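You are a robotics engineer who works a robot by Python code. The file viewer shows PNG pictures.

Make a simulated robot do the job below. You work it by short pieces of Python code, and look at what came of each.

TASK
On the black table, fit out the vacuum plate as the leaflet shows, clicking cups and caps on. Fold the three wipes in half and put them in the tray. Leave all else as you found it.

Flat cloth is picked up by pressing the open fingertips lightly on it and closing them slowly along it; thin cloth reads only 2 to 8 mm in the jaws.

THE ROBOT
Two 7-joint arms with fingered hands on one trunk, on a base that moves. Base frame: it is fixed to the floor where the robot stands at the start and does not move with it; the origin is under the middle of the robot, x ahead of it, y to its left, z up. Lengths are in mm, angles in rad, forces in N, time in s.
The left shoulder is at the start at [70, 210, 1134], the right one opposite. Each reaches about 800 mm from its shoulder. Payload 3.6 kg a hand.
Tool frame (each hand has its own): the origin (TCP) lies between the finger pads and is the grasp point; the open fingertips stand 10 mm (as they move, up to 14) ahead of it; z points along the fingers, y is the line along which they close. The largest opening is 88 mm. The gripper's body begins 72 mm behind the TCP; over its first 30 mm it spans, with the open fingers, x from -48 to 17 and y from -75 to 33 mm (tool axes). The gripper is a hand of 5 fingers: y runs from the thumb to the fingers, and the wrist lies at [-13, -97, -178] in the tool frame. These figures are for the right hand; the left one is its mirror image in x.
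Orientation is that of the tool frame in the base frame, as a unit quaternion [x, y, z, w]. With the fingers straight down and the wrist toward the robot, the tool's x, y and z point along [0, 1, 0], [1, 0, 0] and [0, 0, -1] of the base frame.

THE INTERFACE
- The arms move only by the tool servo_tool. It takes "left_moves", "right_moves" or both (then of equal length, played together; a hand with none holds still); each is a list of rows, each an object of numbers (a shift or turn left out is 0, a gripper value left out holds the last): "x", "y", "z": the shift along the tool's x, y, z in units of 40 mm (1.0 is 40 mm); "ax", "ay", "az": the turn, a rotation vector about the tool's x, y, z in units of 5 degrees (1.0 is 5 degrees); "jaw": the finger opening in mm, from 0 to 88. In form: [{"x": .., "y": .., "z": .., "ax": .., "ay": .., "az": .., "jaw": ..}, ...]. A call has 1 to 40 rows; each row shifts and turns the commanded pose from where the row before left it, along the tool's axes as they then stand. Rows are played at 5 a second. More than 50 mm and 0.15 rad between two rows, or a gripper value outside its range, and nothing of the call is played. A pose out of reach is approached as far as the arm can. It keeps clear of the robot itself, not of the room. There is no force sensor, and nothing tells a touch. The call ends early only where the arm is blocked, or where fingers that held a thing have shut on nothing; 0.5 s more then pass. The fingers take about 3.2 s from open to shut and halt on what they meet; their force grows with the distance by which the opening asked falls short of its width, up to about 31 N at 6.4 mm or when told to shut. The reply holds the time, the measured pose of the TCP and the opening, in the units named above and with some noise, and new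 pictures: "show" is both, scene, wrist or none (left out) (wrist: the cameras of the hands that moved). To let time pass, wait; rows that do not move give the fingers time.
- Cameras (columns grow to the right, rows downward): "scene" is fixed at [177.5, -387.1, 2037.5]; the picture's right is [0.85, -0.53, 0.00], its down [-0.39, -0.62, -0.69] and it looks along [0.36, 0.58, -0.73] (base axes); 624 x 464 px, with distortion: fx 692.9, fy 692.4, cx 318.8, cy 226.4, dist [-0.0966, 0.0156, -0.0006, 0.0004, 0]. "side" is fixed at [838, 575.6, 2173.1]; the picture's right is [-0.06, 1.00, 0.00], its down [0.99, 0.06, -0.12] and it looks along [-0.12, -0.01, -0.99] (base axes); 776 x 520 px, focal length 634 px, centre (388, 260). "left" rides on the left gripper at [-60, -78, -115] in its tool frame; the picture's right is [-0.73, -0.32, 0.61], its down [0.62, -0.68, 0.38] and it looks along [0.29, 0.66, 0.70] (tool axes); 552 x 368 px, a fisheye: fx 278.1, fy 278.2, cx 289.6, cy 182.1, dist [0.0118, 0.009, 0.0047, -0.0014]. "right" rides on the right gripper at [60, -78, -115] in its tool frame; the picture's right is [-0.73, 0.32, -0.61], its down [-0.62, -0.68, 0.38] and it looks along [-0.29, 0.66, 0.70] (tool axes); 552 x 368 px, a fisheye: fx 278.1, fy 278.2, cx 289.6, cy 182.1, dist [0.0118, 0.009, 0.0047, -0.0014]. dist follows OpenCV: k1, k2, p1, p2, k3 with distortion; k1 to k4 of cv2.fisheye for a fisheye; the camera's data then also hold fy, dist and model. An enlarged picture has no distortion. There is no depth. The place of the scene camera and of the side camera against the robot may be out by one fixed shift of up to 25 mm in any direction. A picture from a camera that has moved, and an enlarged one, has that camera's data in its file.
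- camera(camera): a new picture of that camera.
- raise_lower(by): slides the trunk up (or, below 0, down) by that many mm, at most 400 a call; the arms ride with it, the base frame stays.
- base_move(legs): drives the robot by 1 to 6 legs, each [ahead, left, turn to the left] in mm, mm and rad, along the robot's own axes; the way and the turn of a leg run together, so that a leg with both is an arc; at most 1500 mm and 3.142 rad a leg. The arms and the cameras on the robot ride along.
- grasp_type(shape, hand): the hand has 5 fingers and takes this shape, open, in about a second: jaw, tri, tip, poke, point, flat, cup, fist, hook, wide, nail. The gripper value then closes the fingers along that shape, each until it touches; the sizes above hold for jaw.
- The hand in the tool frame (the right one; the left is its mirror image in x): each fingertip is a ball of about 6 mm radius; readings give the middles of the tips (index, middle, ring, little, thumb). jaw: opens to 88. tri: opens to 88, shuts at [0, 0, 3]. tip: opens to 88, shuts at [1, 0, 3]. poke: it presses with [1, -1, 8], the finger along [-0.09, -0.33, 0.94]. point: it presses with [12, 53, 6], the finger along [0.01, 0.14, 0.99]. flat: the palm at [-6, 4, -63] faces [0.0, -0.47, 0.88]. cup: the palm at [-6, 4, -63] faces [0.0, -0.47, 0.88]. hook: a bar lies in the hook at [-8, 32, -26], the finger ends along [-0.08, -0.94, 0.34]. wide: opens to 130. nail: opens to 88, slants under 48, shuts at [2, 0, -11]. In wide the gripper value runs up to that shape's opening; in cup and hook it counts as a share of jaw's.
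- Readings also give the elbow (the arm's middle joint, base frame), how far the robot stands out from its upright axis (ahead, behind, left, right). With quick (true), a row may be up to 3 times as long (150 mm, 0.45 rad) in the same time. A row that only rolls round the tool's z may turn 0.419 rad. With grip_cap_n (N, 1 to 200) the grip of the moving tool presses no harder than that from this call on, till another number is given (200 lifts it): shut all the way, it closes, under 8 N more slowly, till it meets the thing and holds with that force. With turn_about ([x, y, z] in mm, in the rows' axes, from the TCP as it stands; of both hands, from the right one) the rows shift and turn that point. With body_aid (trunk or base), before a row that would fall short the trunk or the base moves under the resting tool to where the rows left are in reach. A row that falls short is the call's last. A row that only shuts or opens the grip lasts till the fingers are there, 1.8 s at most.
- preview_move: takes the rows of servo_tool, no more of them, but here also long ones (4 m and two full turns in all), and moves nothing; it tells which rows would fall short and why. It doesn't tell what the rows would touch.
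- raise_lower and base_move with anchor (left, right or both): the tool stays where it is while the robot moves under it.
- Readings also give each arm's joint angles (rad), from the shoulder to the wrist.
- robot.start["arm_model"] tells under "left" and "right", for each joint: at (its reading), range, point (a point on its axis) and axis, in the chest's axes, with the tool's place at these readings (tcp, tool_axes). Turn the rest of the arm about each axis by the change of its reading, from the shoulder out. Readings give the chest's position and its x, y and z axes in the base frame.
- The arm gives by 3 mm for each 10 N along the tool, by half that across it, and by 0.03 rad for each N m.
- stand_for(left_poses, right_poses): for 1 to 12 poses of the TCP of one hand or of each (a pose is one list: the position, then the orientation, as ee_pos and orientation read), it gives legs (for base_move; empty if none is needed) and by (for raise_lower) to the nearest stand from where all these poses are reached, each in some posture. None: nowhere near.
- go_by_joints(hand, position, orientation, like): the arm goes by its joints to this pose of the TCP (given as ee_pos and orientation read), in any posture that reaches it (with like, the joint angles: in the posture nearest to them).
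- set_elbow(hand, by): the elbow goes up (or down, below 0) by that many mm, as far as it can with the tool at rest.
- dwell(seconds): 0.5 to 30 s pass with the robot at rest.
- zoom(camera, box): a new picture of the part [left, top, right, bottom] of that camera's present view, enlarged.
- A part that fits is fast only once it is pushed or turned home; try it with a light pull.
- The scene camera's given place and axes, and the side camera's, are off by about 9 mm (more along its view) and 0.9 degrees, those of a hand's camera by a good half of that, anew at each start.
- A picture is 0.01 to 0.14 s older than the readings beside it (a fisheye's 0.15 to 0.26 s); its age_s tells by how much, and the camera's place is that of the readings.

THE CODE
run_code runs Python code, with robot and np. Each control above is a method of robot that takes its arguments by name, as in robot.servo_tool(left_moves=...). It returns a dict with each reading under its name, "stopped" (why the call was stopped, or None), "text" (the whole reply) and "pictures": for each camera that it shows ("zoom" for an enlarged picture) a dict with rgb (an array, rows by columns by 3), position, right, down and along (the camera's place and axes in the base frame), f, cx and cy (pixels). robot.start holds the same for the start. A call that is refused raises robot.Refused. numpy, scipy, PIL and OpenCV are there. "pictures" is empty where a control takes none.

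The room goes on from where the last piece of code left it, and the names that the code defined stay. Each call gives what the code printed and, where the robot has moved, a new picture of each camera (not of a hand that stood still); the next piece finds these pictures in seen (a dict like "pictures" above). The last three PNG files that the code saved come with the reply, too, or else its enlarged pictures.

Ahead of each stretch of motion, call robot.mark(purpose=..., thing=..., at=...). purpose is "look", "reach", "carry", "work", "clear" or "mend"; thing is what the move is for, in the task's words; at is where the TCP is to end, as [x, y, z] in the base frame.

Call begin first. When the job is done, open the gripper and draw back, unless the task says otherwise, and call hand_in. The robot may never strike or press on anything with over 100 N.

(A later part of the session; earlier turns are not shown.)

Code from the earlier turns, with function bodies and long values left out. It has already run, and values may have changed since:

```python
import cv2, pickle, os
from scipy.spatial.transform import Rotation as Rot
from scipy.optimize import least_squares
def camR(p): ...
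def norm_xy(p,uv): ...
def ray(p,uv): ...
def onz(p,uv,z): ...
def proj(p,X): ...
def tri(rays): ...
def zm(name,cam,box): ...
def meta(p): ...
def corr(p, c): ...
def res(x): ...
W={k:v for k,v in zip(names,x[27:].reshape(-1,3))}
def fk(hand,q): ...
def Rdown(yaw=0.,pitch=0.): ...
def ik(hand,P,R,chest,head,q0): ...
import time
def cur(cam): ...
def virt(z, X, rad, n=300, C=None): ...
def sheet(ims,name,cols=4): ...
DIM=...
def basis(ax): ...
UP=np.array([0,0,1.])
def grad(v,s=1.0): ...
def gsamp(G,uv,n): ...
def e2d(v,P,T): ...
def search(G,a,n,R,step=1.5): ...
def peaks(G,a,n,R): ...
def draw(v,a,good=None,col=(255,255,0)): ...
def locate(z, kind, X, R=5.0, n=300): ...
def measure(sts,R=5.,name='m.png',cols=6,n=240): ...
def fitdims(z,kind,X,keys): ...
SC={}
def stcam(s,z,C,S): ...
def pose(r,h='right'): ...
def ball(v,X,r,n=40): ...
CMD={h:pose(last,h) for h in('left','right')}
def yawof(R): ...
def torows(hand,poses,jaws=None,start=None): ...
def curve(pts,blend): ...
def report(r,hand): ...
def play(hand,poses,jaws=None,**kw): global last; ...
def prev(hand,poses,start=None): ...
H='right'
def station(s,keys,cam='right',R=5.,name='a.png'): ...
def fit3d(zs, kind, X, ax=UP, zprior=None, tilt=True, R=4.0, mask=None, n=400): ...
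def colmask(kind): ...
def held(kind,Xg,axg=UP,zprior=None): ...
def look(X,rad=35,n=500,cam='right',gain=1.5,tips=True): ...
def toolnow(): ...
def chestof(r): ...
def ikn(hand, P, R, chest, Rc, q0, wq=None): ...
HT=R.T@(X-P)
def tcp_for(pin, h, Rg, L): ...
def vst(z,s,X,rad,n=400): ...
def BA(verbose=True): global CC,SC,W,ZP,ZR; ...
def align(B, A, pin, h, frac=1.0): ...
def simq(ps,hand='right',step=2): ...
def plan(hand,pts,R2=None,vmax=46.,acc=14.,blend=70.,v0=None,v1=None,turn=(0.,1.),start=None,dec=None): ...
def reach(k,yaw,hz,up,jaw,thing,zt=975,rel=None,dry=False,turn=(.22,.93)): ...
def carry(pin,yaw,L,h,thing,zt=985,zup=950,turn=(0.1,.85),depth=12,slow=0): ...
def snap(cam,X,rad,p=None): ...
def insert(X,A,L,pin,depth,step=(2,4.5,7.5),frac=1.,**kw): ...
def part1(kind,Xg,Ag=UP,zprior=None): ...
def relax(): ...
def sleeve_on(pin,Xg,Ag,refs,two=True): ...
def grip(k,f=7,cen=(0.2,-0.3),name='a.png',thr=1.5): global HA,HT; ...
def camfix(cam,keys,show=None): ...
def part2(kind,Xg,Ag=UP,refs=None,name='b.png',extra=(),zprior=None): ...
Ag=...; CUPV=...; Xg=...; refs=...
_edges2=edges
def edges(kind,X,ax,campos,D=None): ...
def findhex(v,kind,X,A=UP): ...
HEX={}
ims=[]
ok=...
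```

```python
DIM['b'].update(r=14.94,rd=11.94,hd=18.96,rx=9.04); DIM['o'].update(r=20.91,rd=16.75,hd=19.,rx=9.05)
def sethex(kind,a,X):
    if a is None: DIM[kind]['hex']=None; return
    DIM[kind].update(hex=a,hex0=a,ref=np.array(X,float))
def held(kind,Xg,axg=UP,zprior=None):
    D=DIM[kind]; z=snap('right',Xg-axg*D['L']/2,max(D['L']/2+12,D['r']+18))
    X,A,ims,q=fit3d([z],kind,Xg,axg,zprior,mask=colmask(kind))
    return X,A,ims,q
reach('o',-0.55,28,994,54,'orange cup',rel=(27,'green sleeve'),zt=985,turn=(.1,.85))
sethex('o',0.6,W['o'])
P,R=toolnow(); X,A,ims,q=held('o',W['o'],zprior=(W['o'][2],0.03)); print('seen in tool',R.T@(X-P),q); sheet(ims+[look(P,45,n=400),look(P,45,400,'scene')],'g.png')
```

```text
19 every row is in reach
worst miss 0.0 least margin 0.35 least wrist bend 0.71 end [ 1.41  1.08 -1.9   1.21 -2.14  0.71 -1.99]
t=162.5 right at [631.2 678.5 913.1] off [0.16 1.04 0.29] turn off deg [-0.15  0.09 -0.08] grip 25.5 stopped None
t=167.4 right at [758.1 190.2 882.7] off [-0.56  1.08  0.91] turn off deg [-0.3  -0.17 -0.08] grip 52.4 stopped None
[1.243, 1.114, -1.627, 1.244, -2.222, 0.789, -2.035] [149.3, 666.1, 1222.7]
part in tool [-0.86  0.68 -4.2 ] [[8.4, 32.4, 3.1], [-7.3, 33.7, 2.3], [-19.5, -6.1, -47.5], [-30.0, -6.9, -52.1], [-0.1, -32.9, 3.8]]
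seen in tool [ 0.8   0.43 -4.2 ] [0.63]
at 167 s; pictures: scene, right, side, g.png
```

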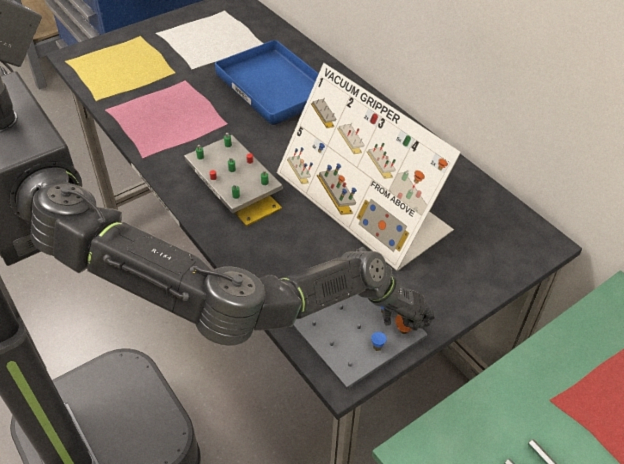

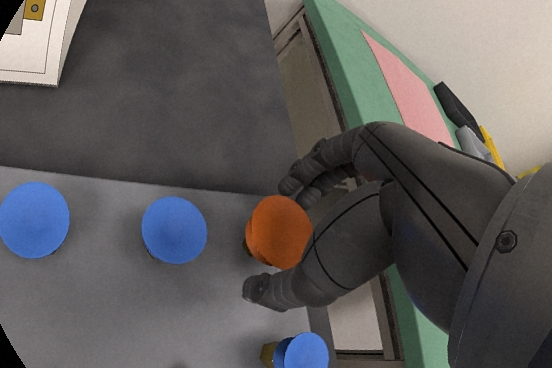

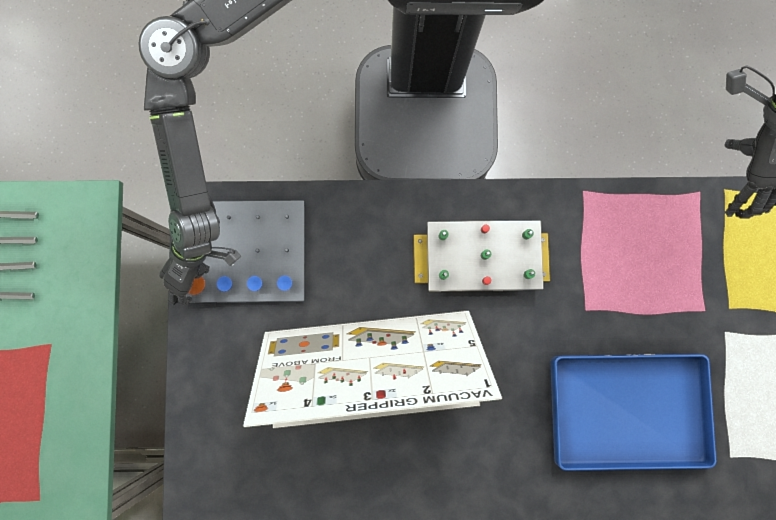

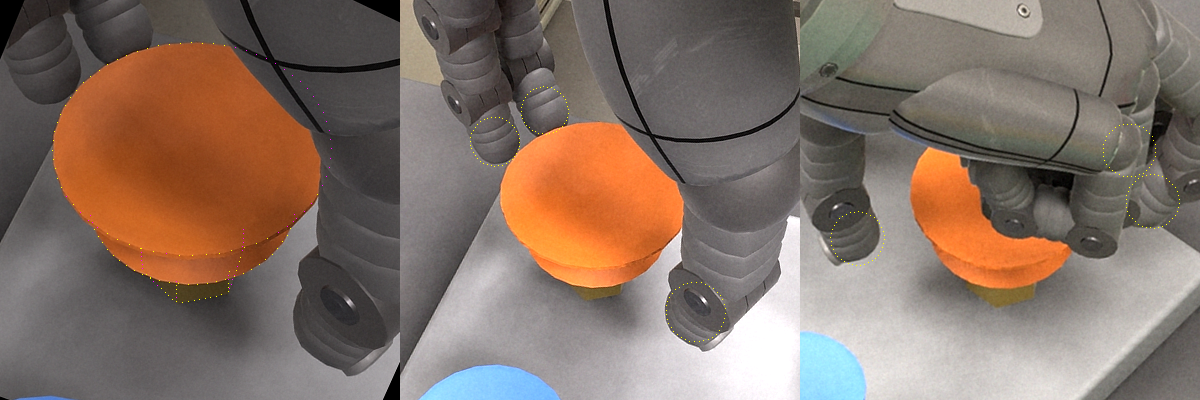

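```python
r=play(H,[CMD[H]],0.,grip_cap_n=7); print(r['right_fingertips'])
P,R=toolnow(); X,A,ims,q=held('o',W['o']); HT=R.T@(X-P); HA=R.T@A; print('held',HT,'lean',np.degrees(A[:2]),X-W['o'],q); sheet(ims+[look(P,35,n=400),look(P,35,400,'scene')],'g.png')
```

```text
t=169.3 right at [758.  190.3 882.5] off [-0.66  1.18  0.71] turn off deg [-0.2  -0.11 -0.08] grip 26.6 stopped None
[[6.6, 16.9, 3.5], [-8.0, 17.6, 2.9], [-20.0, -5.9, -50.6], [-30.4, -6.7, -54.6], [-0.2, -21.4, 2.1]]
held [-2.81  3.13 -1.55] lean [-0.64  1.6 ] [ 1.   -2.86 -2.94] [0.35]
at 169 s; pictures: scene, right, side, g.png
```

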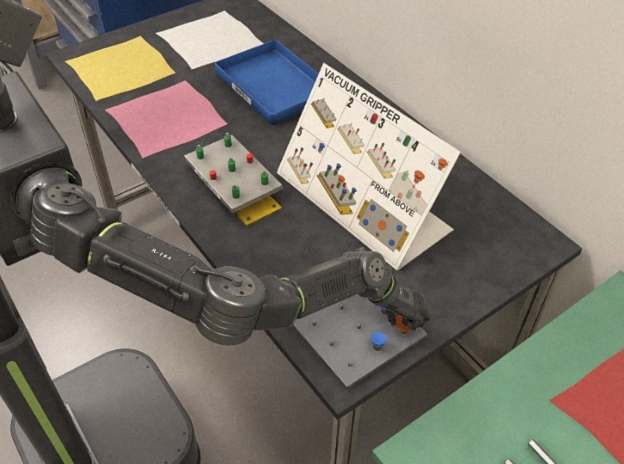

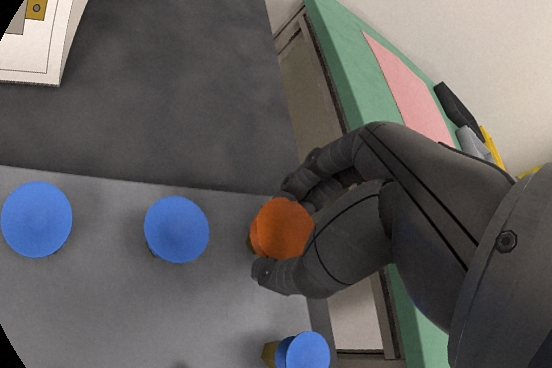

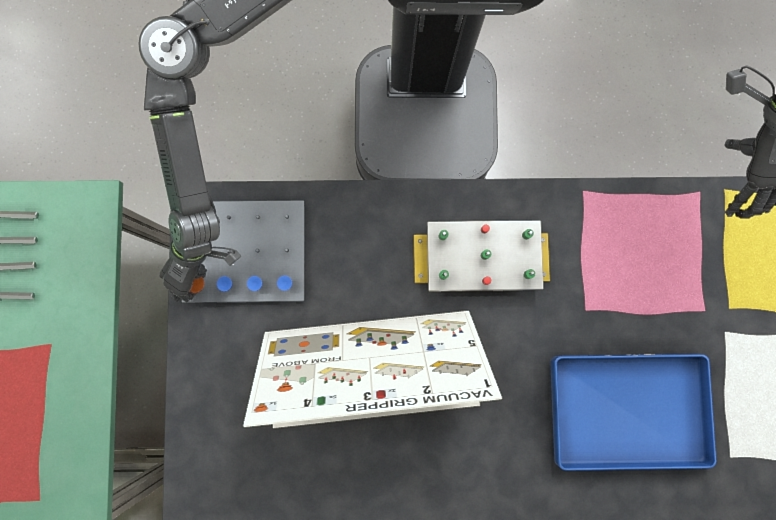

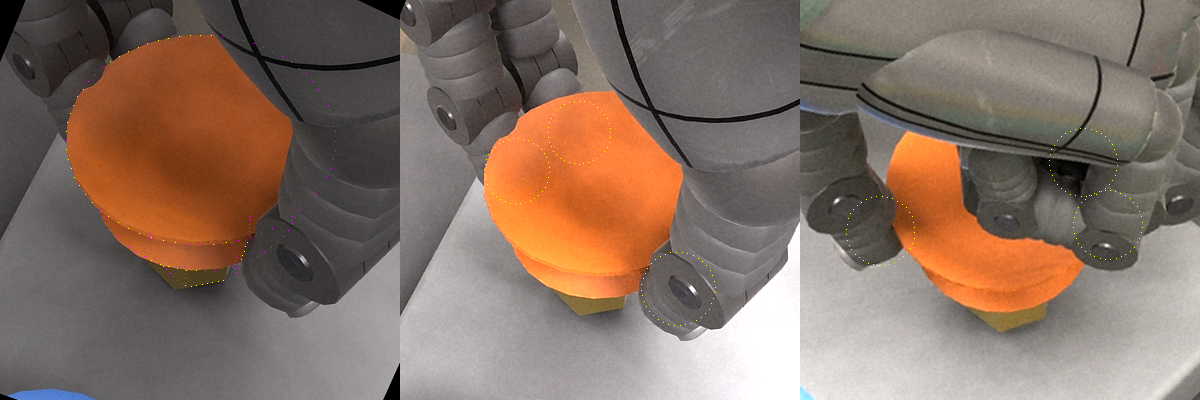

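```python
def cup_pts(kind,X,ax,hexa,campos,sel=None):
    D=DIM[kind]; P=[];T=[]; a=np.array([1.,0,0]); a=a-ax*(a@ax); a/=np.linalg.norm(a); b=np.cross(ax,a)
    for r,dz,n in((D['r'],0,84),(D['rd'],D['L']-D['hd'],72)):
        t=np.linspace(0,2*np.pi,n,endpoint=False); P.append(X-ax*dz+r*(np.outer(np.cos(t),a)+np.outer(np.sin(t),b))); T.append(np.outer(-np.sin(t),a)+np.outer(np.cos(t),b))
    B=X-ax*D['L']; V=[B+D['rx']*(np.cos(hexa+i*np.pi/3)*a+np.sin(hexa+i*np.pi/3)*b) for i in range(6)]; face=[]
    for i in range(6):
        m=(V[i]+V[(i+1)%6])/2; w=campos-m; face.append((m-B)@w/np.linalg.norm(m-B)/np.linalg.norm(w)>0.04)
    ok=[np.ones(156,bool)]
    for i in range(6):
        t=np.linspace(.1,.9,10); P.append(V[i]+np.outer(t,V[(i+1)%6]-V[i])); T.append(np.tile((V[(i+1)%6]-V[i])/D['rx'],(10,1))); ok.append(np.full(10,face[i]))
        t=np.linspace(.7,12.5,11); P.append(V[i]+np.outer(t,ax)); T.append(np.tile(ax,(11,1))); ok.append(np.full(11,face[i] or face[i-1]))
    P=np.vstack(P);T=np.vstack(T)
    if sel is not None: return P[sel],T[sel]
    ok=np.concatenate(ok); w=campos-P
    for r,dz in((D['r'],0),(D['r'],1.),(D['rd'],D['L']-D['hd'])):
        c=X-ax*dz; s=((c-P)@ax)/(w@ax); ok&=~((s>1e-5)&(np.linalg.norm(P+s[:,None]*w-c,axis=1)<r+.3)) | ((np.arange(len(P))<84)&(dz>0))
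    return ok
def cupfit(vs,kind,X,A,hexa,R=4.,zprior=None):
    Gs=[grad(v,1.3) for v in vs]; msk=colmask(kind); X=np.array(X,float); sc=vs[0]['f']/np.linalg.norm(X-vs[0]['position'])
    for it,Rr in enumerate((10,8,6,4,3,2.5)):
        a1,a2=basis(A); sels=[cup_pts(kind,X,A,hexa,v['position']) for v in vs]
        if it<2:
            for s in sels: s[156:]=False
        if it==2:
            cand=hexa+np.radians(np.arange(-30,30,1.5)); S=[]
            for h in cand:
                tot=0
                for v,G in zip(vs,Gs):
                    s=cup_pts(kind,X,A,h,v['position']); s[:156]=False
                    if s.sum()>3: u,n=e2d(v,*cup_pts(kind,X,A,h,v['position'],s)); tot+=np.minimum(np.max([gsamp(G,u+k*n,n) for k in(-3,-1.5,0,1.5,3)],0),5).mean()
                S.append(tot-.3*abs(h-hexa))
            hexa=cand[int(np.argmax(S))]; sels=[cup_pts(kind,X,A,hexa,v['position']) for v in vs]
        def pz(x): B=A+x[3]*a1+x[4]*a2; return X+x[:3],B/np.linalg.norm(B),hexa+x[5]
        mod=lambda x,v,s:e2d(v,*cup_pts(kind,*pz(x),v['position'],s)); Bs=[]
        for v,G,s in zip(vs,Gs,sels):
            a,nn=mod(np.zeros(6),v,s); sh=search(G,a[:84],nn[:84],R*sc)[0] if it==0 else 0
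            b,ok=peaks(G,a+sh,nn,Rr*(1.6 if it<2 else 1)); Bs.append((b,ok&msk(v,b,nn),nn))
        def f(x):
            o=[((mod(x,v,s)[0]-b)*nn).sum(1)[ok] for v,s,(b,ok,nn) in zip(vs,sels,Bs)]+[x[:3]/4,x[3:]/.1]
            if zprior: o.append([(X[2]+x[2]-zprior[0])/zprior[1]])
            return np.concatenate(o)
        x=np.zeros(6)
        if it<2: x=least_squares(f,x,loss='soft_l1',f_scale=1.).x
        x=least_squares(f,x,loss='cauchy',f_scale=.8).x
        ims=[];q=[]
        if it==5:
            for v,s,(b,ok,nn) in zip(vs,sels,Bs):
                a=mod(x,v,s)[0]; good=ok&(abs(((a-b)*nn).sum(1))<1.3); ims.append(draw(v,a,good,(0,255,0) if kind=='o' else (255,255,0))); q.append(round(float(good.mean()),2))
        X,A,hexa=pz(x)
    return X,A,hexa,ims,q
def cupviews(kind,Xg,Ag,cams_,refs):
    c=Xg-Ag*14; rad=DIM[kind]['r']+(8 if kind=='o' else 11); vs=[]
    for cam in cams_:
        if cam in('left','right') and refs: camfix(cam,refs)
        z=snap(cam,c,rad*1.25)
        if z is not None: vs.append(vst(z,'now'+cam,c,rad,520))
    return vs
vs=cupviews('o',W['o'],UP,['right','scene'],['b1','b2','b3'])
for v_ in (vs[:1],vs):
    X,A,hx,ims,q=cupfit(v_,'o',W['o'],UP,0.6); print(X-W['o'],np.degrees(A[:2]),hx,q,'bottom',X-33*A-W['o']+[0,0,33])
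sheet(ims,'g.png')
```

```text
right ['b1', 'b2', 'b3'] [-0.01  0.01 -0.01] [-1.03 -0.48  0.31] cost 1.3
[-0.02 -3.53 -2.8 ] [-0.64  2.  ] 0.4231988381709152 [0.38] bottom [ 0.35 -4.69 -2.77]
[-1.62 -0.99  0.82] [0.56 0.41] 0.23245404423411062 [0.34, 0.12] bottom [-1.94 -1.23  0.82]
at 169 s; pictures: g.png
```

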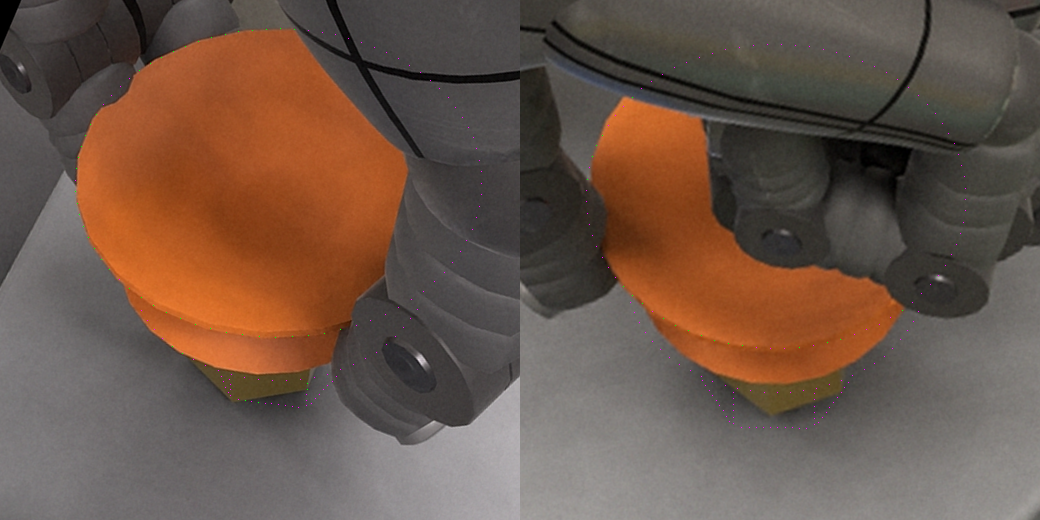

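```python
for k in('o','b2','b1'):
    v=vst(CUPV[k],'cupv',W[k]-[0,0,10],25,700); G=grad(v,1.0); e1=v['position']-W[k]; e1[2]=0; e1/=np.linalg.norm(e1); e2=np.cross(UP,e1)
    t=np.linspace(-1.45,1.45,80); u=np.outer(np.cos(t),e1)+np.outer(np.sin(t),e2); T=np.outer(-np.sin(t),e1)+np.outer(np.cos(t),e2)
    S=[(np.minimum(gsamp(G,*e2d(v,W[k]-[0,0,dz]+(DIM[k[0]]['r']+dr)*u,T)),15).mean(),dz,dr) for dz in np.arange(.6,2.1,.1) for dr in np.arange(-1,.3,.1)]
    print(k,np.array(sorted(S)[::-1][:3]))
```

```text
o [[14.38  1.1  -0.1 ]
 [14.36  1.   -0.  ]
 [14.21  1.2  -0.2 ]]
b2 [[10.27  0.6  -0.7 ]
 [ 9.74  0.6  -0.6 ]
 [ 9.71  0.7  -0.8 ]]
b1 [[10.62  0.6  -0.4 ]
 [10.51  0.6  -0.5 ]
 [10.25  0.7  -0.5 ]]
at 169 s; pictures: none, as the robot has not moved
```

```python
def cup_pts(kind,X,ax,hexa,campos,sel=None):
    D=DIM[kind]; P=[];T=[]; a=np.array([1.,0,0]); a=a-ax*(a@ax); a/=np.linalg.norm(a); b=np.cross(ax,a)
    t=np.linspace(0,2*np.pi,72,endpoint=False); u=np.outer(np.cos(t),a)+np.outer(np.sin(t),b); tt=np.outer(-np.sin(t),a)+np.outer(np.cos(t),b)
    for r,dz in((D['r'],0),(D['r'],1.),(D['rd'],D['L']-D['hd'])): P.append(X-ax*dz+r*u); T.append(tt)
    B=X-ax*D['L']; an=hexa+np.arange(7)*np.pi/3; V=B+D['rx']*(np.outer(np.cos(an),a)+np.outer(np.sin(an),b))
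    t1=np.linspace(.1,.9,10); t2=np.linspace(.7,12.5,11)
    for i in range(6):
        P.append(V[i]+np.outer(t1,V[i+1]-V[i])); T.append(np.tile((V[i+1]-V[i])/D['rx'],(10,1))); P.append(V[i]+np.outer(t2,ax)); T.append(np.tile(ax,(11,1)))
    P=np.vstack(P);T=np.vstack(T)
    if sel is not None: return P[sel],T[sel]
    m=(V[:6]+V[1:])/2; w=campos-m; face=((m-B)*w).sum(1)/np.linalg.norm(m-B,axis=1)/np.linalg.norm(w,axis=1)>0.04
    w=campos-P[:72]; front=(u*w).sum(1)/np.linalg.norm(w,axis=1)
    ok=np.concatenate([np.ones(72,bool),front>0.05,np.ones(72,bool)]+[np.r_[np.full(10,face[i]),np.full(11,face[i] or face[i-1])] for i in range(6)])
    w=campos-P
    for r,dz in((D['r'],0),(D['r'],1.),(D['rd'],D['L']-D['hd'])):
        c=X-ax*dz; s=((c-P)@ax)/(w@ax); hid=(s>1e-5)&(np.linalg.norm(P+s[:,None]*w-c,axis=1)<r+.3); hid[:144]=False; ok&=~hid
    return ok,front
def cupfit(vs,kind,X0,A0,hex0,R=4.,zprior=None,starts=None):
    Gs=[grad(v,1.2) for v in vs]; msk=colmask(kind); X0=np.array(X0,float); sc=vs[0]['f']/np.linalg.norm(X0-vs[0]['position']); out=[]
    hd=vs[0]['along']*[1,1,0]; hd/=np.linalg.norm(hd)
    for dd,dt in starts or((0,0),(0,.07),(0,-.07),(-3,0),(3,0)):
        X=X0+vs[0]['along']*dd; A=A0+hd*dt; A/=np.linalg.norm(A); hexa=hex0
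        for it,Rr in enumerate((14,10,7,4,3,2.5)):
            a1,a2=basis(A)
            if it==2:
                cand=hex0+np.radians(np.arange(-30,30,2.)); S=[]
                for h in cand:
                    tot=0
                    for v,G in zip(vs,Gs):
                        s=cup_pts(kind,X,A,h,v['position'])[0]; s[:216]=False
                        if s.sum()>3: u,n=e2d(v,*cup_pts(kind,X,A,h,v['position'],s)); tot+=np.minimum(gsamp(G,u[:,None]+np.array([-3,-1.5,0,1.5,3])[None,:,None]*n[:,None],n[:,None]).max(1),5).mean()
                    S.append(tot-.3*abs(h-hex0))
                hexa=cand[int(np.argmax(S))]
            sels=[]
            for v in vs:
                s,fr=cup_pts(kind,X,A,hexa,v['position'])
                if it<2: s[216:]=False
                if it<3: s[:72]&=fr<0.05; s[72:144]&=(fr<0.4)
                sels.append(s)
            def pz(x): B=A+x[3]*a1+x[4]*a2; return X+x[:3],B/np.linalg.norm(B),hexa+x[5]
            mod=lambda x,v,s:e2d(v,*cup_pts(kind,*pz(x),v['position'],s)); Bs=[]
            for v,G,s in zip(vs,Gs,sels):
                a,nn=mod(np.zeros(6),v,s); sh=search(G,a[:40],nn[:40],R*sc,2.5)[0] if it==0 else 0
                b,ok=peaks(G,a+sh,nn,Rr); Bs.append((b,ok&msk(v,b,nn),nn))
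            def f(x):
                o=[((mod(x,v,s)[0]-b)*nn).sum(1)[ok] for v,s,(b,ok,nn) in zip(vs,sels,Bs)]+[x[:3]/3,x[3:]/.1]
                if zprior: o.append([(X[2]+x[2]-zprior[0])/zprior[1]])
                return np.concatenate(o)
            x=np.zeros(6)
            if it<2: x=least_squares(f,x,loss='soft_l1',f_scale=1.,max_nfev=15).x
            x=least_squares(f,x,loss='cauchy',f_scale=.8,max_nfev=15).x
            if it==5:
                ims=[];q=[];score=0
                for v,s,(b,ok,nn) in zip(vs,sels,Bs):
                    a=mod(x,v,s)[0]; e=((a-b)*nn).sum(1); good=ok&(abs(e)<1.3); ims.append(draw(v,a,good,(0,255,0) if kind=='o' else (255,255,0))); q.append(round(float(good.mean()),2)); score+=(ok*np.exp(-e*e/1.)).sum()
            X,A,hexa=pz(x)
        out.append((score,X,A,hexa,ims,q))
    out.sort(key=lambda o:-o[0]); print('scores',[round(o[0]) for o in out]); return out[0][1:]
t0=time.time()
for v_ in (vs[:1],vs[1:],vs):
    X,A,hx,ims,q=cupfit(v_,'o',W['o'],UP,0.6); print(X-W['o'],np.degrees(A[:2]),hx,q,'bottom',X-33*A-W['o']+[0,0,33])
sheet(ims,'g.png'); print(time.time()-t0)
```

```text
scores [44, 43, 42, 41, 35]
[ 1.42 -5.72 -6.65] [-3.94  0.59] 0.17905553386269374 [0.37] bottom [ 3.69 -6.05 -6.57]
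scores [27, 26, 25, 25, 21]
[  8.06   8.14 -17.25] [-3.31 -9.75] 0.5732704599460979 [0.26] bottom [  9.97  13.76 -16.71]
scores [60, 57, 54, 54, 52]
[-0.7  -1.06  1.76] [ 2.37 -3.32] 0.6617842067831271 [0.23, 0.25] bottom [-2.06  0.85  1.84]
4.830733299255371
at 169 s; pictures: g.png
```

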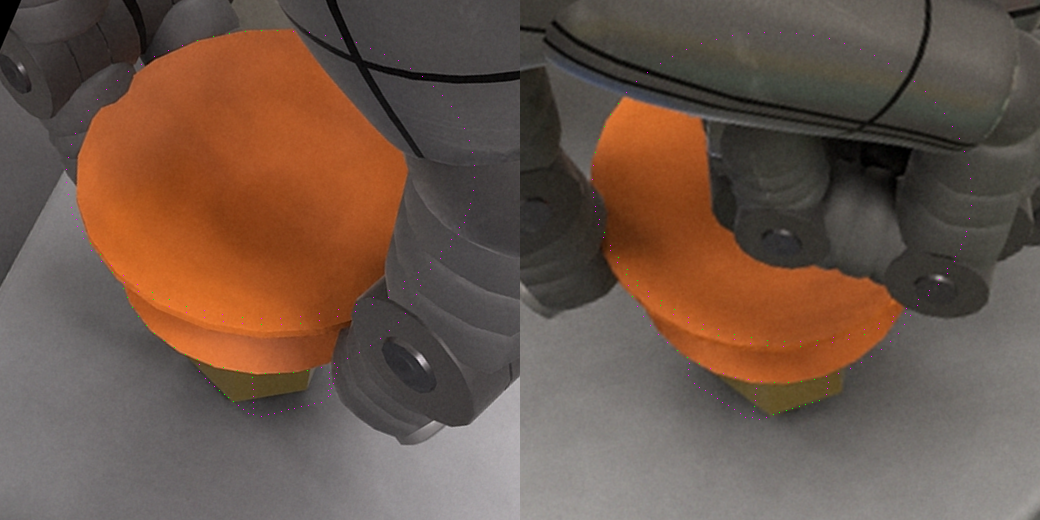

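```python
def cupmasks(v,kind):
    im=cv2.GaussianBlur(v['rgb'],(0,0),1.2); h,s,val=cv2.split(cv2.cvtColor(im,cv2.COLOR_RGB2HSV).astype(int))
    main=((h>=3)&(h<=15)&(s>125)) if kind=='o' else ((h>=100)&(h<=122)&(s>95))
    brass=(h>=16)&(h<=28)&(s>100)&(val>25); out=[]
    for m in(main,brass):
        m=cv2.morphologyEx(m.astype(np.uint8),cv2.MORPH_OPEN,np.ones((5,5),np.uint8)); n,lab,st,cen=cv2.connectedComponentsWithStats(m)
        if n<2: out.append(np.zeros((0,2))); continue
        c=m.shape[0]/2; i=1+np.argmax(st[1:,4]/(1+(np.linalg.norm(cen[1:]-c,axis=1)/(c*.6))**4))
        ct=max(cv2.findContours((lab==i).astype(np.uint8),cv2.RETR_EXTERNAL,cv2.CHAIN_APPROX_NONE)[0],key=len)[:,0].astype(float); out.append(ct[::5 if m is main else 3])
    return out
def sdpoly(pts,uv):
    hull=cv2.convexHull(uv.astype(np.float32),returnPoints=False)[:,0]; a=uv[hull]; e=np.roll(a,-1,0)-a; n=np.c_[e[:,1],-e[:,0]]/np.linalg.norm(e,axis=1)[:,None]
    n*=np.sign(((a-a.mean(0))*n).sum(1))[:,None]; return (pts@n.T-(a*n).sum(1)).max(1)
def outline_fit(vs,kind,X0,A0,hex0,zprior=None):
    D=DIM[kind]; M=[cupmasks(v,kind) for v in vs]; a1,a2=basis(A0); t=np.linspace(0,2*np.pi,48,endpoint=False)
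    def pz(x): B=A0+x[3]*a1+x[4]*a2; return X0+x[:3],B/np.linalg.norm(B),x[5]
    def sd(x):
        X,ax,hx=pz(x); a=np.array([1.,0,0]); a=a-ax*(a@ax); a/=np.linalg.norm(a); b=np.cross(ax,a); o=[]
        ring=lambda r,h,t=t:X-ax*(33-h)+r*(np.outer(np.cos(t),a)+np.outer(np.sin(t),b)); th=hx+np.arange(6)*np.pi/3; rn=D['r']*.47
        for v,(m,br) in zip(vs,M):
            up=proj(v,np.vstack([ring(D['r'],33),ring(D['r'],32),ring(rn,24)])); lo=proj(v,np.vstack([ring(D['rd'],19),ring(rn,24),ring(7,14)]))
            if len(m): o.append(np.minimum(sdpoly(m,up),sdpoly(m,lo))+.5)
            if len(br): o.append(sdpoly(br,proj(v,np.vstack([ring(D['rx'],0,th),ring(D['rx'],14,th)])))+.8)
        return np.concatenate(o)
    best=None
    for h in hex0+np.array([0,-.3,.3]):
        x=np.r_[0,0,0,0,0,h]
        for c in(12,5,2):
            def f(x):
                d=sd(x); r=np.where(d>0,np.sqrt(2*c*(np.sqrt(c*c+d*d)-c)),-c*np.sqrt(d*d/(d*d+c*c)))
                return np.r_[r,x[:3]/2,x[3:5]/.1,(x[5]-hex0)/.2,[(X0[2]+x[2]-zprior[0])/zprior[1]] if zprior else []]
            so=least_squares(f,x,x_scale=[1,1,1,.03,.03,.1],max_nfev=30); x=so.x
        if best is None or so.cost<best.cost: best=so
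    return pz(best.x)
def cupfit2(vs,kind,X0,A0,hex0,zprior=None):
    X,A,hexa=outline_fit(vs,kind,np.array(X0,float),A0,hex0,zprior); Gs=[grad(v,1.2) for v in vs]; msk=colmask(kind)
    for it,Rr in enumerate((4,3,2.5)):
        a1,a2=basis(A); sels=[cup_pts(kind,X,A,hexa,v['position'])[0] for v in vs]
        def pz(x): B=A+x[3]*a1+x[4]*a2; return X+x[:3],B/np.linalg.norm(B),hexa+x[5]
        mod=lambda x,v,s:e2d(v,*cup_pts(kind,*pz(x),v['position'],s)); Bs=[]
        for v,G,s in zip(vs,Gs,sels):
            a,nn=mod(np.zeros(6),v,s); b,ok=peaks(G,a,nn,Rr); Bs.append((b,ok&msk(v,b,nn),nn))
        def f(x):
            o=[((mod(x,v,s)[0]-b)*nn).sum(1)[ok] for v,s,(b,ok,nn) in zip(vs,sels,Bs)]+[x[:3]/3,x[3:]/.1]
            if zprior: o.append([(X[2]+x[2]-zprior[0])/zprior[1]])
            return np.concatenate(o)
        x=least_squares(f,np.zeros(6),loss='cauchy',f_scale=.8,max_nfev=25).x; ims=[];q=[]
        for v,s,(b,ok,nn) in zip(vs,sels,Bs):
            a=mod(x,v,s)[0]; good=ok&(abs(((a-b)*nn).sum(1))<1.3); ims.append(draw(v,a,good,(0,255,0) if kind=='o' else (255,255,0))); q.append(round(float(good.mean()),2))
        X,A,hexa=pz(x)
    return X,A,hexa,ims,q
t0=time.time(); allim=[]
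for v_ in (vs[:1],vs):
    X,A,hx,ims,q=cupfit2(v_,'o',W['o'],UP,0.6); print(X-W['o'],np.degrees(A[:2]),hx,q,'bottom',X-33*A-W['o']+[0,0,33]); allim+=ims
sheet(allim,'g.png'); print(time.time()-t0)
```

```text
[-0.13 -3.5  -3.31] [-3.86  0.09] 0.6212108638938004 [0.35] bottom [ 2.1  -3.55 -3.24]
[-1.3  -0.81  1.89] [-3.35 -0.51] 0.5711402956469827 [0.28, 0.33] bottom [ 0.63 -0.52  1.95]
2.1695780754089355
at 169 s; pictures: g.png
```

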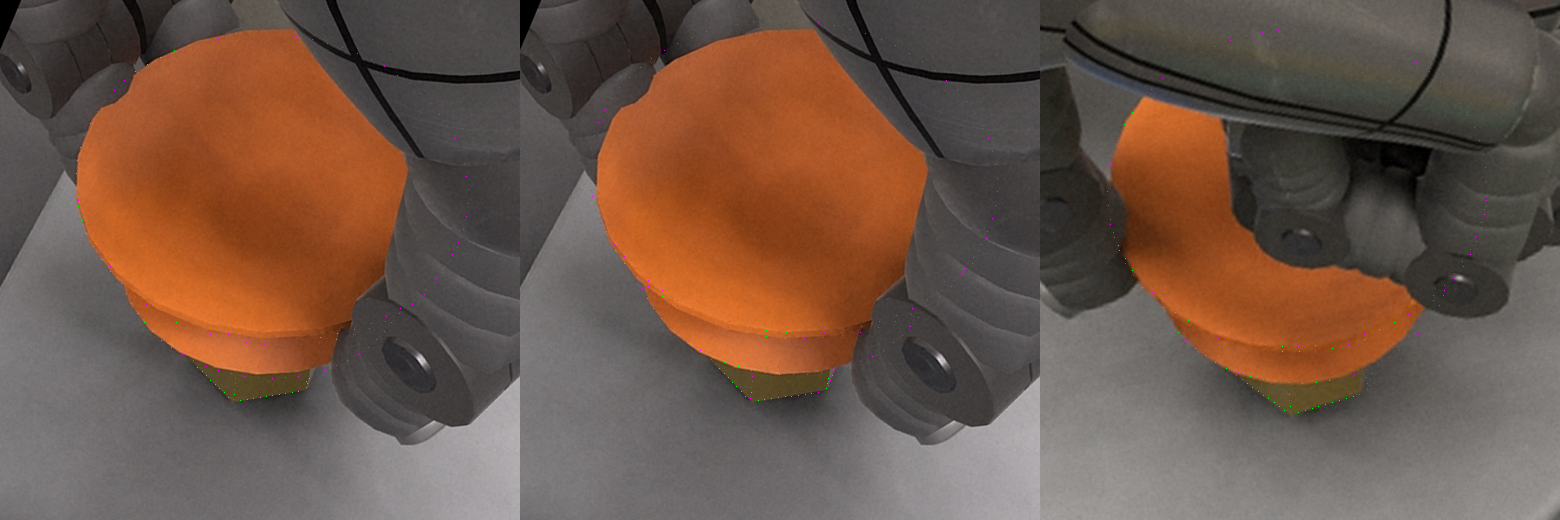

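```python
def big(v,kind,X,A,hx,k=2):
    im=cv2.resize(v['rgb'],None,fx=k,fy=k,interpolation=cv2.INTER_CUBIC); s=cup_pts(kind,X,A,hx,v['position'])[0]
    for u in proj(v,cup_pts(kind,X,A,hx,v['position'],s)[0]): cv2.circle(im,tuple(np.round((u+.5)*k-.5).astype(int)),1,(0,255,0) if kind=='o' else (255,255,0),-1)
    return im
sheet([big(v,'o',X,A,hx) for v in vs],'g.png')
```

```text
at 169 s; pictures: none, as the robot has not moved
```

```python
sheet([big(v,'o',X,A,hx)[:900,50:1000] for v in vs],'g.png')
```

```text
at 169 s; pictures: g.png
```

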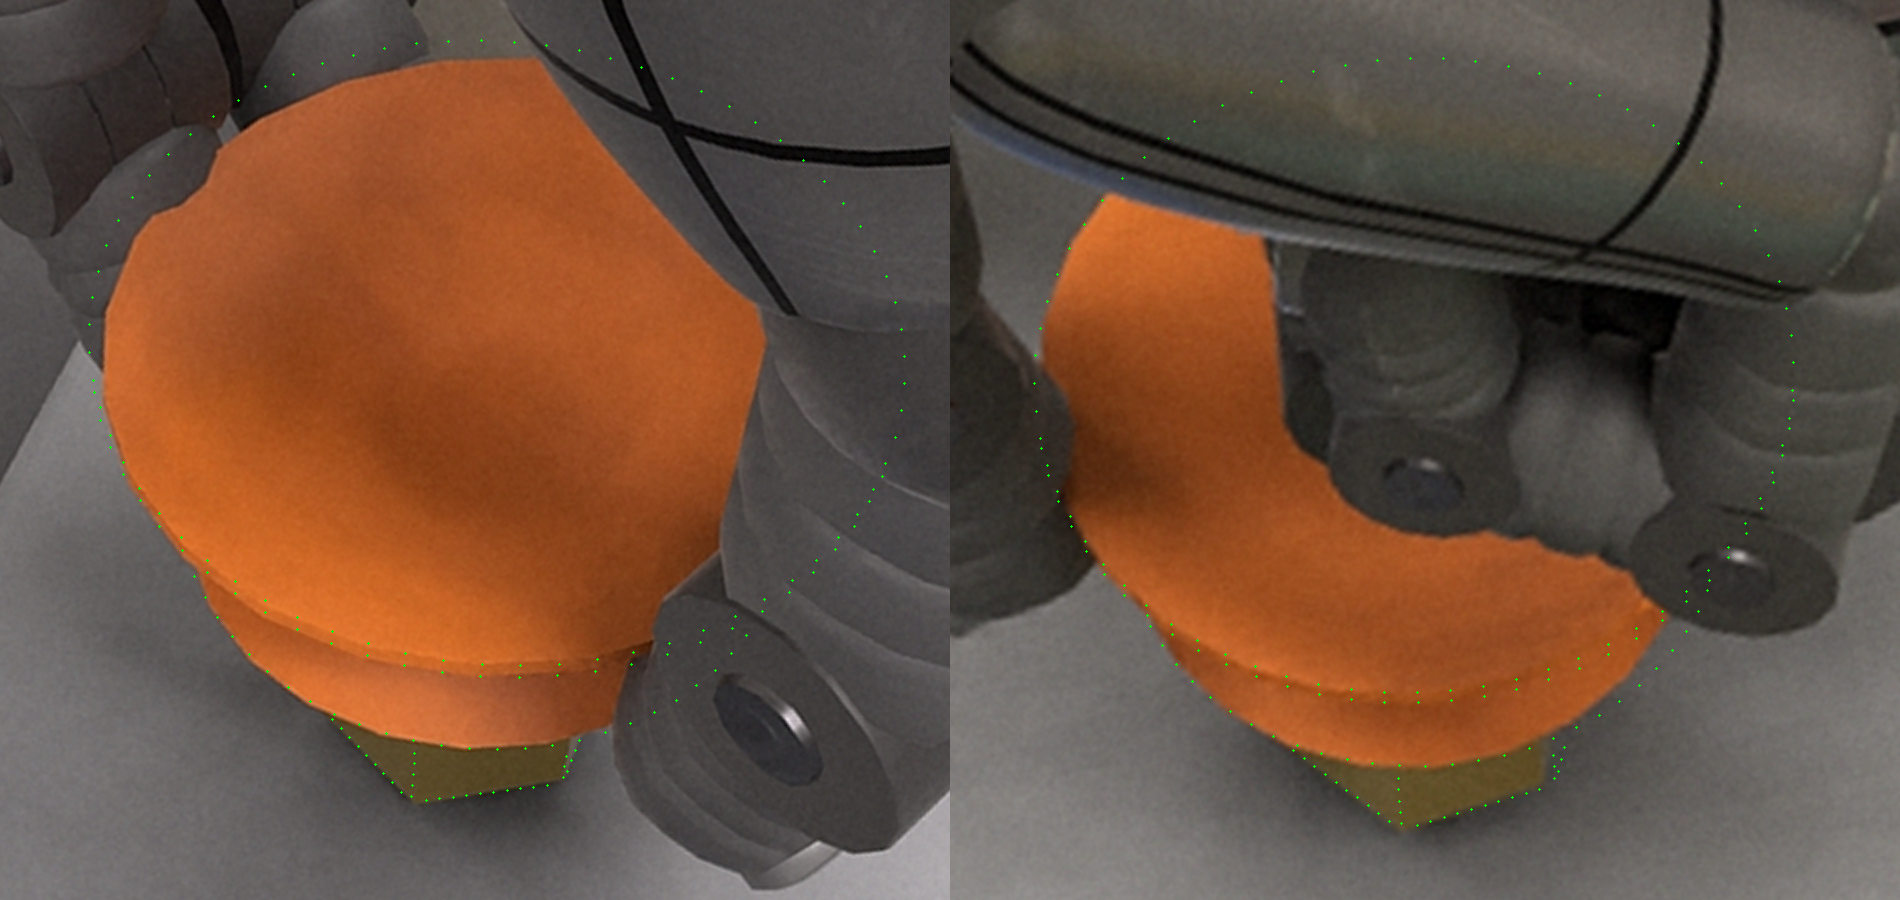

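```python
def squash(P,X,ax,ey,s):
    e=ey-ax*(ey@ax); e=e/np.linalg.norm(e); f=np.cross(ax,e); d=P-X
    return P+np.outer(d@e*s[0],e)+np.outer(d@f*s[1],f)
def cupfit2(vs,kind,X0,A0,hex0,zprior=None,s0=(-.04,0.),ssd=(.04,.02)):
    D=DIM[kind]; X0=np.array(X0,float); ey=CMD[H][1][:,1]; M=[cupmasks(v,kind) for v in vs]; a1,a2=basis(A0); t=np.linspace(0,2*np.pi,48,endpoint=False); s0=np.array(s0); ssd=np.array(ssd)
    def pz(x): B=A0+x[3]*a1+x[4]*a2; return X0+x[:3],B/np.linalg.norm(B),x[5]
    def pri(x): return np.r_[x[:3]/3,x[3:5]/.1,(x[5]-hex0)/.2,(x[6:]-s0)/ssd,[(X0[2]+x[2]-zprior[0])/zprior[1]] if zprior else []]
    def sd(x):
        X,ax,hx=pz(x); a=np.array([1.,0,0]); a=a-ax*(a@ax); a/=np.linalg.norm(a); b=np.cross(ax,a); o=[]
        ring=lambda r,h,t=t:squash(X-ax*(33-h)+r*(np.outer(np.cos(t),a)+np.outer(np.sin(t),b)),X,ax,ey,x[6:]); th=hx+np.arange(6)*np.pi/3; rn=D['r']*.47
        U=np.vstack([ring(D['r'],33),ring(D['r'],32),ring(rn,24)]); L=np.vstack([ring(D['rd'],19),ring(rn,24),ring(7,14)]); Hx=np.vstack([ring(D['rx'],0,th),ring(D['rx'],14,th)])
        for v,(m,br) in zip(vs,M):
            if len(m): o.append(np.minimum(sdpoly(m,proj(v,U)),sdpoly(m,proj(v,L)))+.5)
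            if len(br): o.append(sdpoly(br,proj(v,Hx))+.8)
        return np.concatenate(o)
    xs=[1,1,1,.03,.03,.1,.03,.03]; best=None
    for h in hex0+np.array([0,-.3,.3]):
        x=np.r_[0,0,0,0,0,h,s0]
        for c in(12,5,2):
            def f(x):
                d=sd(x); return np.r_[np.where(d>0,np.sqrt(2*c*(np.sqrt(c*c+d*d)-c)),-c*np.sqrt(d*d/(d*d+c*c))),pri(x)*2]
            so=least_squares(f,x,x_scale=xs,max_nfev=30); x=so.x
        if best is None or so.cost<best.cost: best=so
    x=best.x; Gs=[grad(v,1.2) for v in vs]; msk=colmask(kind)
    def mod(x,v,s):
        X,ax,hx=pz(x); P,T=cup_pts(kind,X,ax,hx,v['position'],s); return e2d(v,squash(P,X,ax,ey,x[6:]),T)
    for Rr in(4,3,2.5):
        sels=[cup_pts(kind,*pz(x),v['position'])[0] for v in vs]; Bs=[]
        for v,G,s in zip(vs,Gs,sels):
            a,nn=mod(x,v,s); b,ok=peaks(G,a,nn,Rr); Bs.append((b,ok&msk(v,b,nn),nn))
        def f(x):
            e=np.concatenate([((mod(x,v,s)[0]-b)*nn).sum(1)[ok] for v,s,(b,ok,nn) in zip(vs,sels,Bs)])
            return np.r_[np.sign(e)*.8*np.sqrt(np.log1p(e*e/.64)),pri(x)*.7]
        x=least_squares(f,x,x_scale=xs,max_nfev=30).x
    ims=[];q=[]
    for v,s,(b,ok,nn) in zip(vs,sels,Bs):
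        a=mod(x,v,s)[0]; good=ok&(abs(((a-b)*nn).sum(1))<1.3); im=v['rgb'].copy(); q.append(round(float(good.mean()),2))
        for u,g_ in zip(a,good): cv2.circle(im,tuple(np.round(u).astype(int)),1,((0,255,0) if kind=='o' else (255,255,0)) if g_ else (255,0,255),-1)
        ims.append(im)
    print('squeeze',x[6:].round(3)*100,'%'); return (*pz(x),ims,q,x[6:])
allim=[]
for v_ in (vs[:1],vs):
    X,A,hx,ims,q,sq=cupfit2(v_,'o',W['o'],UP,0.6); print(X-W['o'],np.degrees(A[:2]),hx,q,'bottom',X-33*A-W['o']+[0,0,33]); allim+=ims
sheet(allim,'g.png')
```

```text
squeeze [-5.4  0.5] %
[-1.63 -1.04  1.  ] [-3.86 -0.25] 0.6042122840168281 [0.59] bottom [ 0.6  -0.89  1.07]
squeeze [-6.5  0.4] %
[-2.13 -0.28  2.06] [-4.08 -0.01] 0.5904336365173197 [0.57, 0.48] bottom [ 0.21 -0.27  2.15]
at 169 s; pictures: g.png
```

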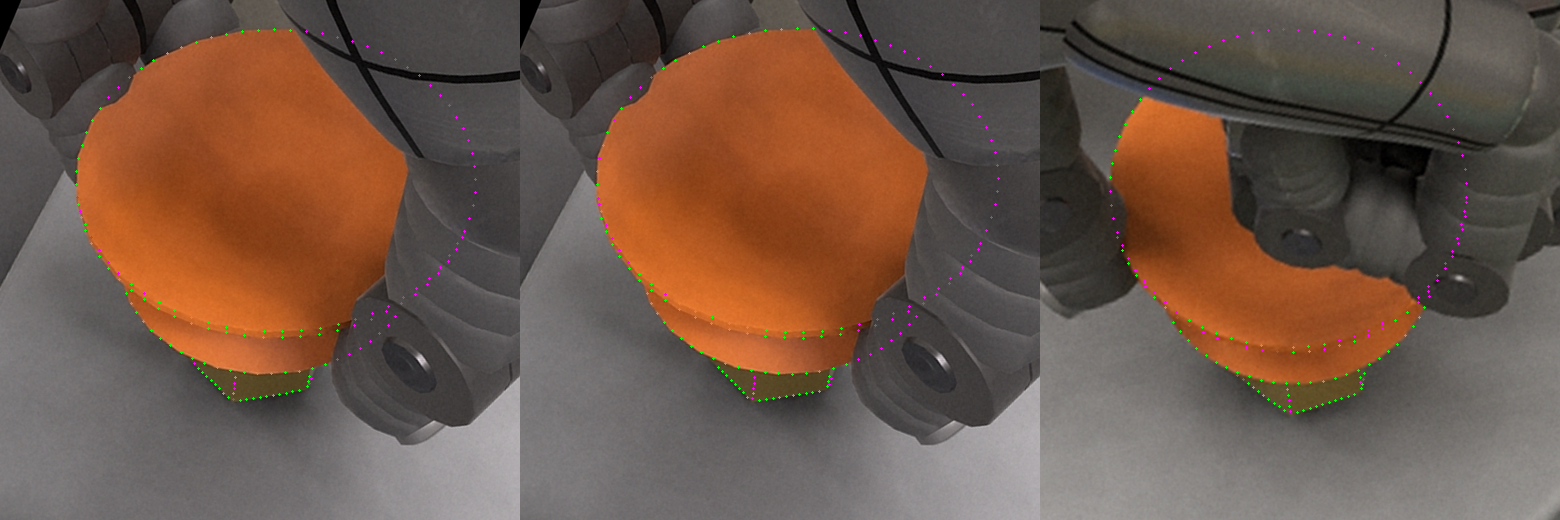

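```python
def inhand(X,A,hx):
    global HT,HA,HH
    P,R=toolnow(); e=SC['nowright']; HT=R.T@(X-e[3:]-P); HA=R.T@A; HH=hx-yawof(R); print('in hand',HT,np.degrees(HA[:2]))
def carry(pin,yaw,L,h,thing,zt=985,zup=950,turn=(0.1,.85),depth=12,v0=7,acc=12,lev=1.):
    Rg=Rdown(yaw); Rg=Rot.from_rotvec(lev*np.cross(Rg@HA,UP)).as_matrix()@Rg
    g=W[pin]+[0,0,h]-Rg@(HT-L*HA); P=CMD[H][0]
    ps=plan(H,[[P[0],P[1],zup],[(g[0]+P[0])/2+5,g[1]-230,zt],[g[0],g[1],zt],g],Rg,blend=38,turn=turn,v0=v0,v1=5,acc=acc,dec=9)
    t=prev(H,ps).split('\n')[0]; print(len(ps),t); simq(ps); assert t.startswith('every')
    robot.mark(purpose='carry',thing=thing,at=list(g-[0,0,h+depth]))
    r=play(H,ps); print(r['right_fingertips'],r['right_joint angles'],r['chest position'])
def cup2(kind,pin,refs,Xg=None,Ag=None,name='g.png',s0=(-.06,.003),cams_=('right','left'),ssd=(.03,.005)):
    P,R=toolnow(); Xg=P+R@HT if Xg is None else Xg; Ag=R@HA if Ag is None else Ag
    vs=cupviews(kind,Xg,Ag,cams_,refs); allim=[]
    for v_ in([vs[:1],vs] if len(vs)>1 else [vs]):
        X,A,hx,ims,q,sq=cupfit2(v_,kind,Xg,Ag,HH+yawof(R),s0=s0,ssd=ssd); allim=ims
        print(len(v_),'view: bottom-pin',X-33*A-W[pin],'lean',np.degrees(A[:2]),q)
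    sheet(allim,name); inhand(X,A,hx); return X,A
inhand(X,A,hx)
carry('pC',0.5,33,7,'orange cup',zt=1010,zup=955,turn=(.12,.85),v0=4,acc=9)
refs=['s_NL','s_FL','rF','rN','s_NR','s_FR']
Xg,Ag=cup2('o','pC',refs)
```

```text
in hand [-1.31 -0.27 -6.25] [-2.2  -3.37]
21 every row is in reach
worst miss 0.0 least margin 0.34 least wrist bend 0.79 end [ 1.62  0.19 -1.87  1.62 -2.12  1.04 -1.94]
t=174.7 right at [664.3 768.1 964.1] off [0.33 0.85 0.64] turn off deg [-0.34 -0.13 -0.03] grip 27.7 stopped None
[[6.7, 16.6, 1.9], [-7.4, 18.3, 2.9], [-21.4, -4.1, -54.8], [-31.2, -5.7, -58.6], [0.5, -22.1, 2.4]] [1.497, 0.225, -1.719, 1.641, -2.211, 1.154, -2.005] [149.7, 668.1, 1223.9]
right ['s_NL', 's_FL', 'rN', 's_NR', 's_FR'] [0.02 0.   0.02] [-0.11  0.01  0.06] cost 0.8
left ['s_NL', 's_FL', 'rF', 'rN'] [ 0.02  0.01 -0.01] [-0.02  0.36 -0.68] cost 0.9
squeeze [0.1 0.2] %
1 view: bottom-pin [-0.81  1.76  8.21] lean [ 1.42 -1.94] [0.62]
squeeze [-0.2 -0.4] %
2 view: bottom-pin [-0.83  1.82  8.08] lean [ 1.43 -1.75] [0.56, 0.68]
in hand [-1.54 -0.23 -6.79] [-4.65 -3.05]
at 175 s; pictures: scene, right, side, g.png
```

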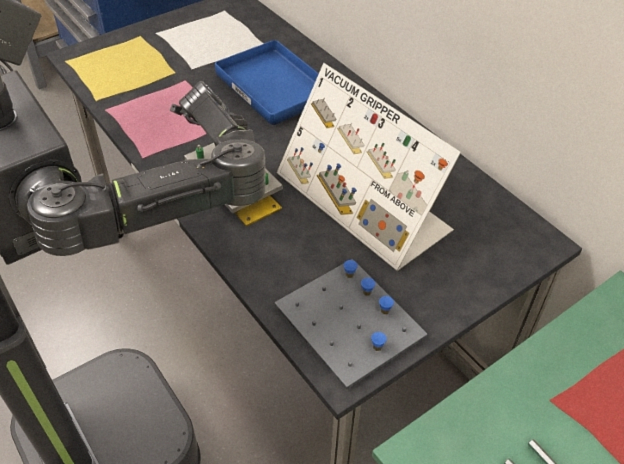

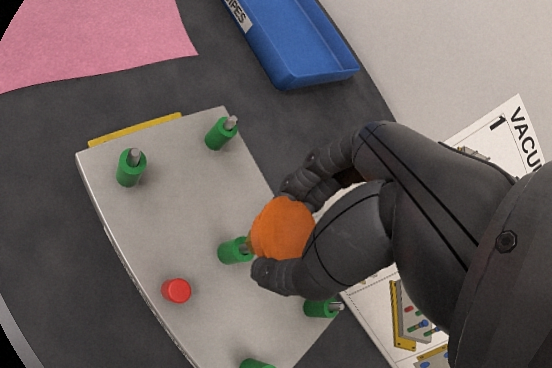

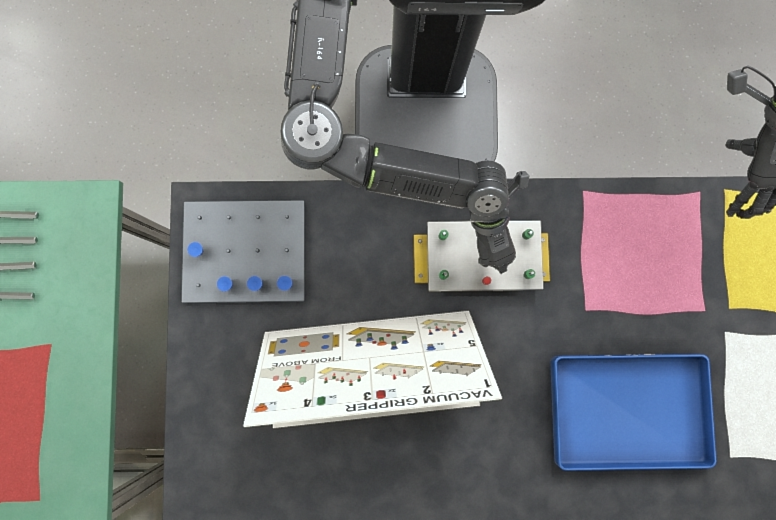

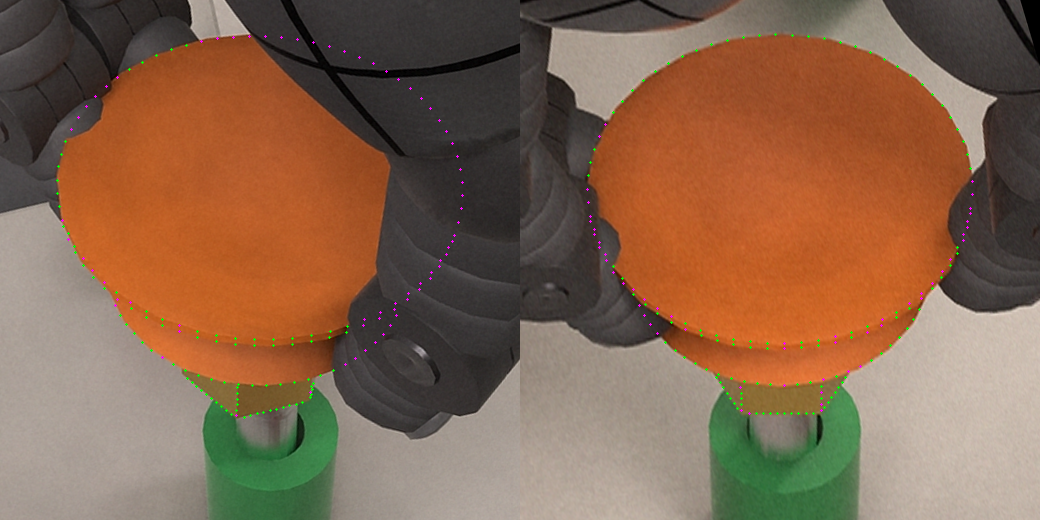

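```python
def insert(X,A,L,pin,depth,step=(2,4.5,7.5),frac=1.,**kw):
    B=X-L*A; h=(B-W[pin])[2]; h1=min(h,2.); P1,R1=align(B,A,pin,h1,frac); ps=[]
    if h-h1>3.2: ps=[(P1+[0,0,(h-h1)*.4],R1)]
    tot=h1+depth; ds=[d for d in step if d<tot-1.5]
    while tot-ds[-1]>7: ds.append(ds[-1]+min(7,max(3,(tot-ds[-1])/2.2)))
    if tot-ds[-1]>3.5: ds.append(tot-1.5)
    ps+=[(P1,R1)]+[(P1-[0,0,d],R1) for d in ds+[tot]]
    return play(H,ps,**kw)
MEANOFF=np.array([-.3,-.2,.7])
r=insert(Xg+relax(),Ag,33,'pC',10.3); print(r['right_fingertips'])
Xg,Ag=cup2('o','pC',refs,s0=(0,0))
```

```text
t=176.5 right at [664.3 767.  945.8] off [-0.18  0.27  0.74] turn off deg [-0.07 -0.09 -0.06] grip 27.7 stopped None
[[6.7, 16.6, 1.9], [-7.4, 18.3, 2.9], [-21.4, -4.1, -54.8], [-31.2, -5.7, -58.6], [0.0, -22.1, 2.0]]
right ['s_NL', 's_FL', 'rN', 's_NR', 's_FR'] [ 0.01 -0.01  0.03] [-0.21  0.17  0.83] cost 0.9
left ['s_NL', 's_FL', 'rF', 'rN'] [ 0.03  0.   -0.01] [ 0.08  0.35 -0.78] cost 1.2
squeeze [0.1 0.1] %
1 view: bottom-pin [ 0.06 -0.16 -9.36] lean [ 0.31 -0.48] [0.59]
squeeze [-0.1  0.2] %
2 view: bottom-pin [ 0.02 -0.22 -9.22] lean [ 0.25 -0.48] [0.6, 0.66]
in hand [-2.01 -0.09 -6.84] [-4.99 -2.99]
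at 177 s; pictures: scene, right, side, g.png
```

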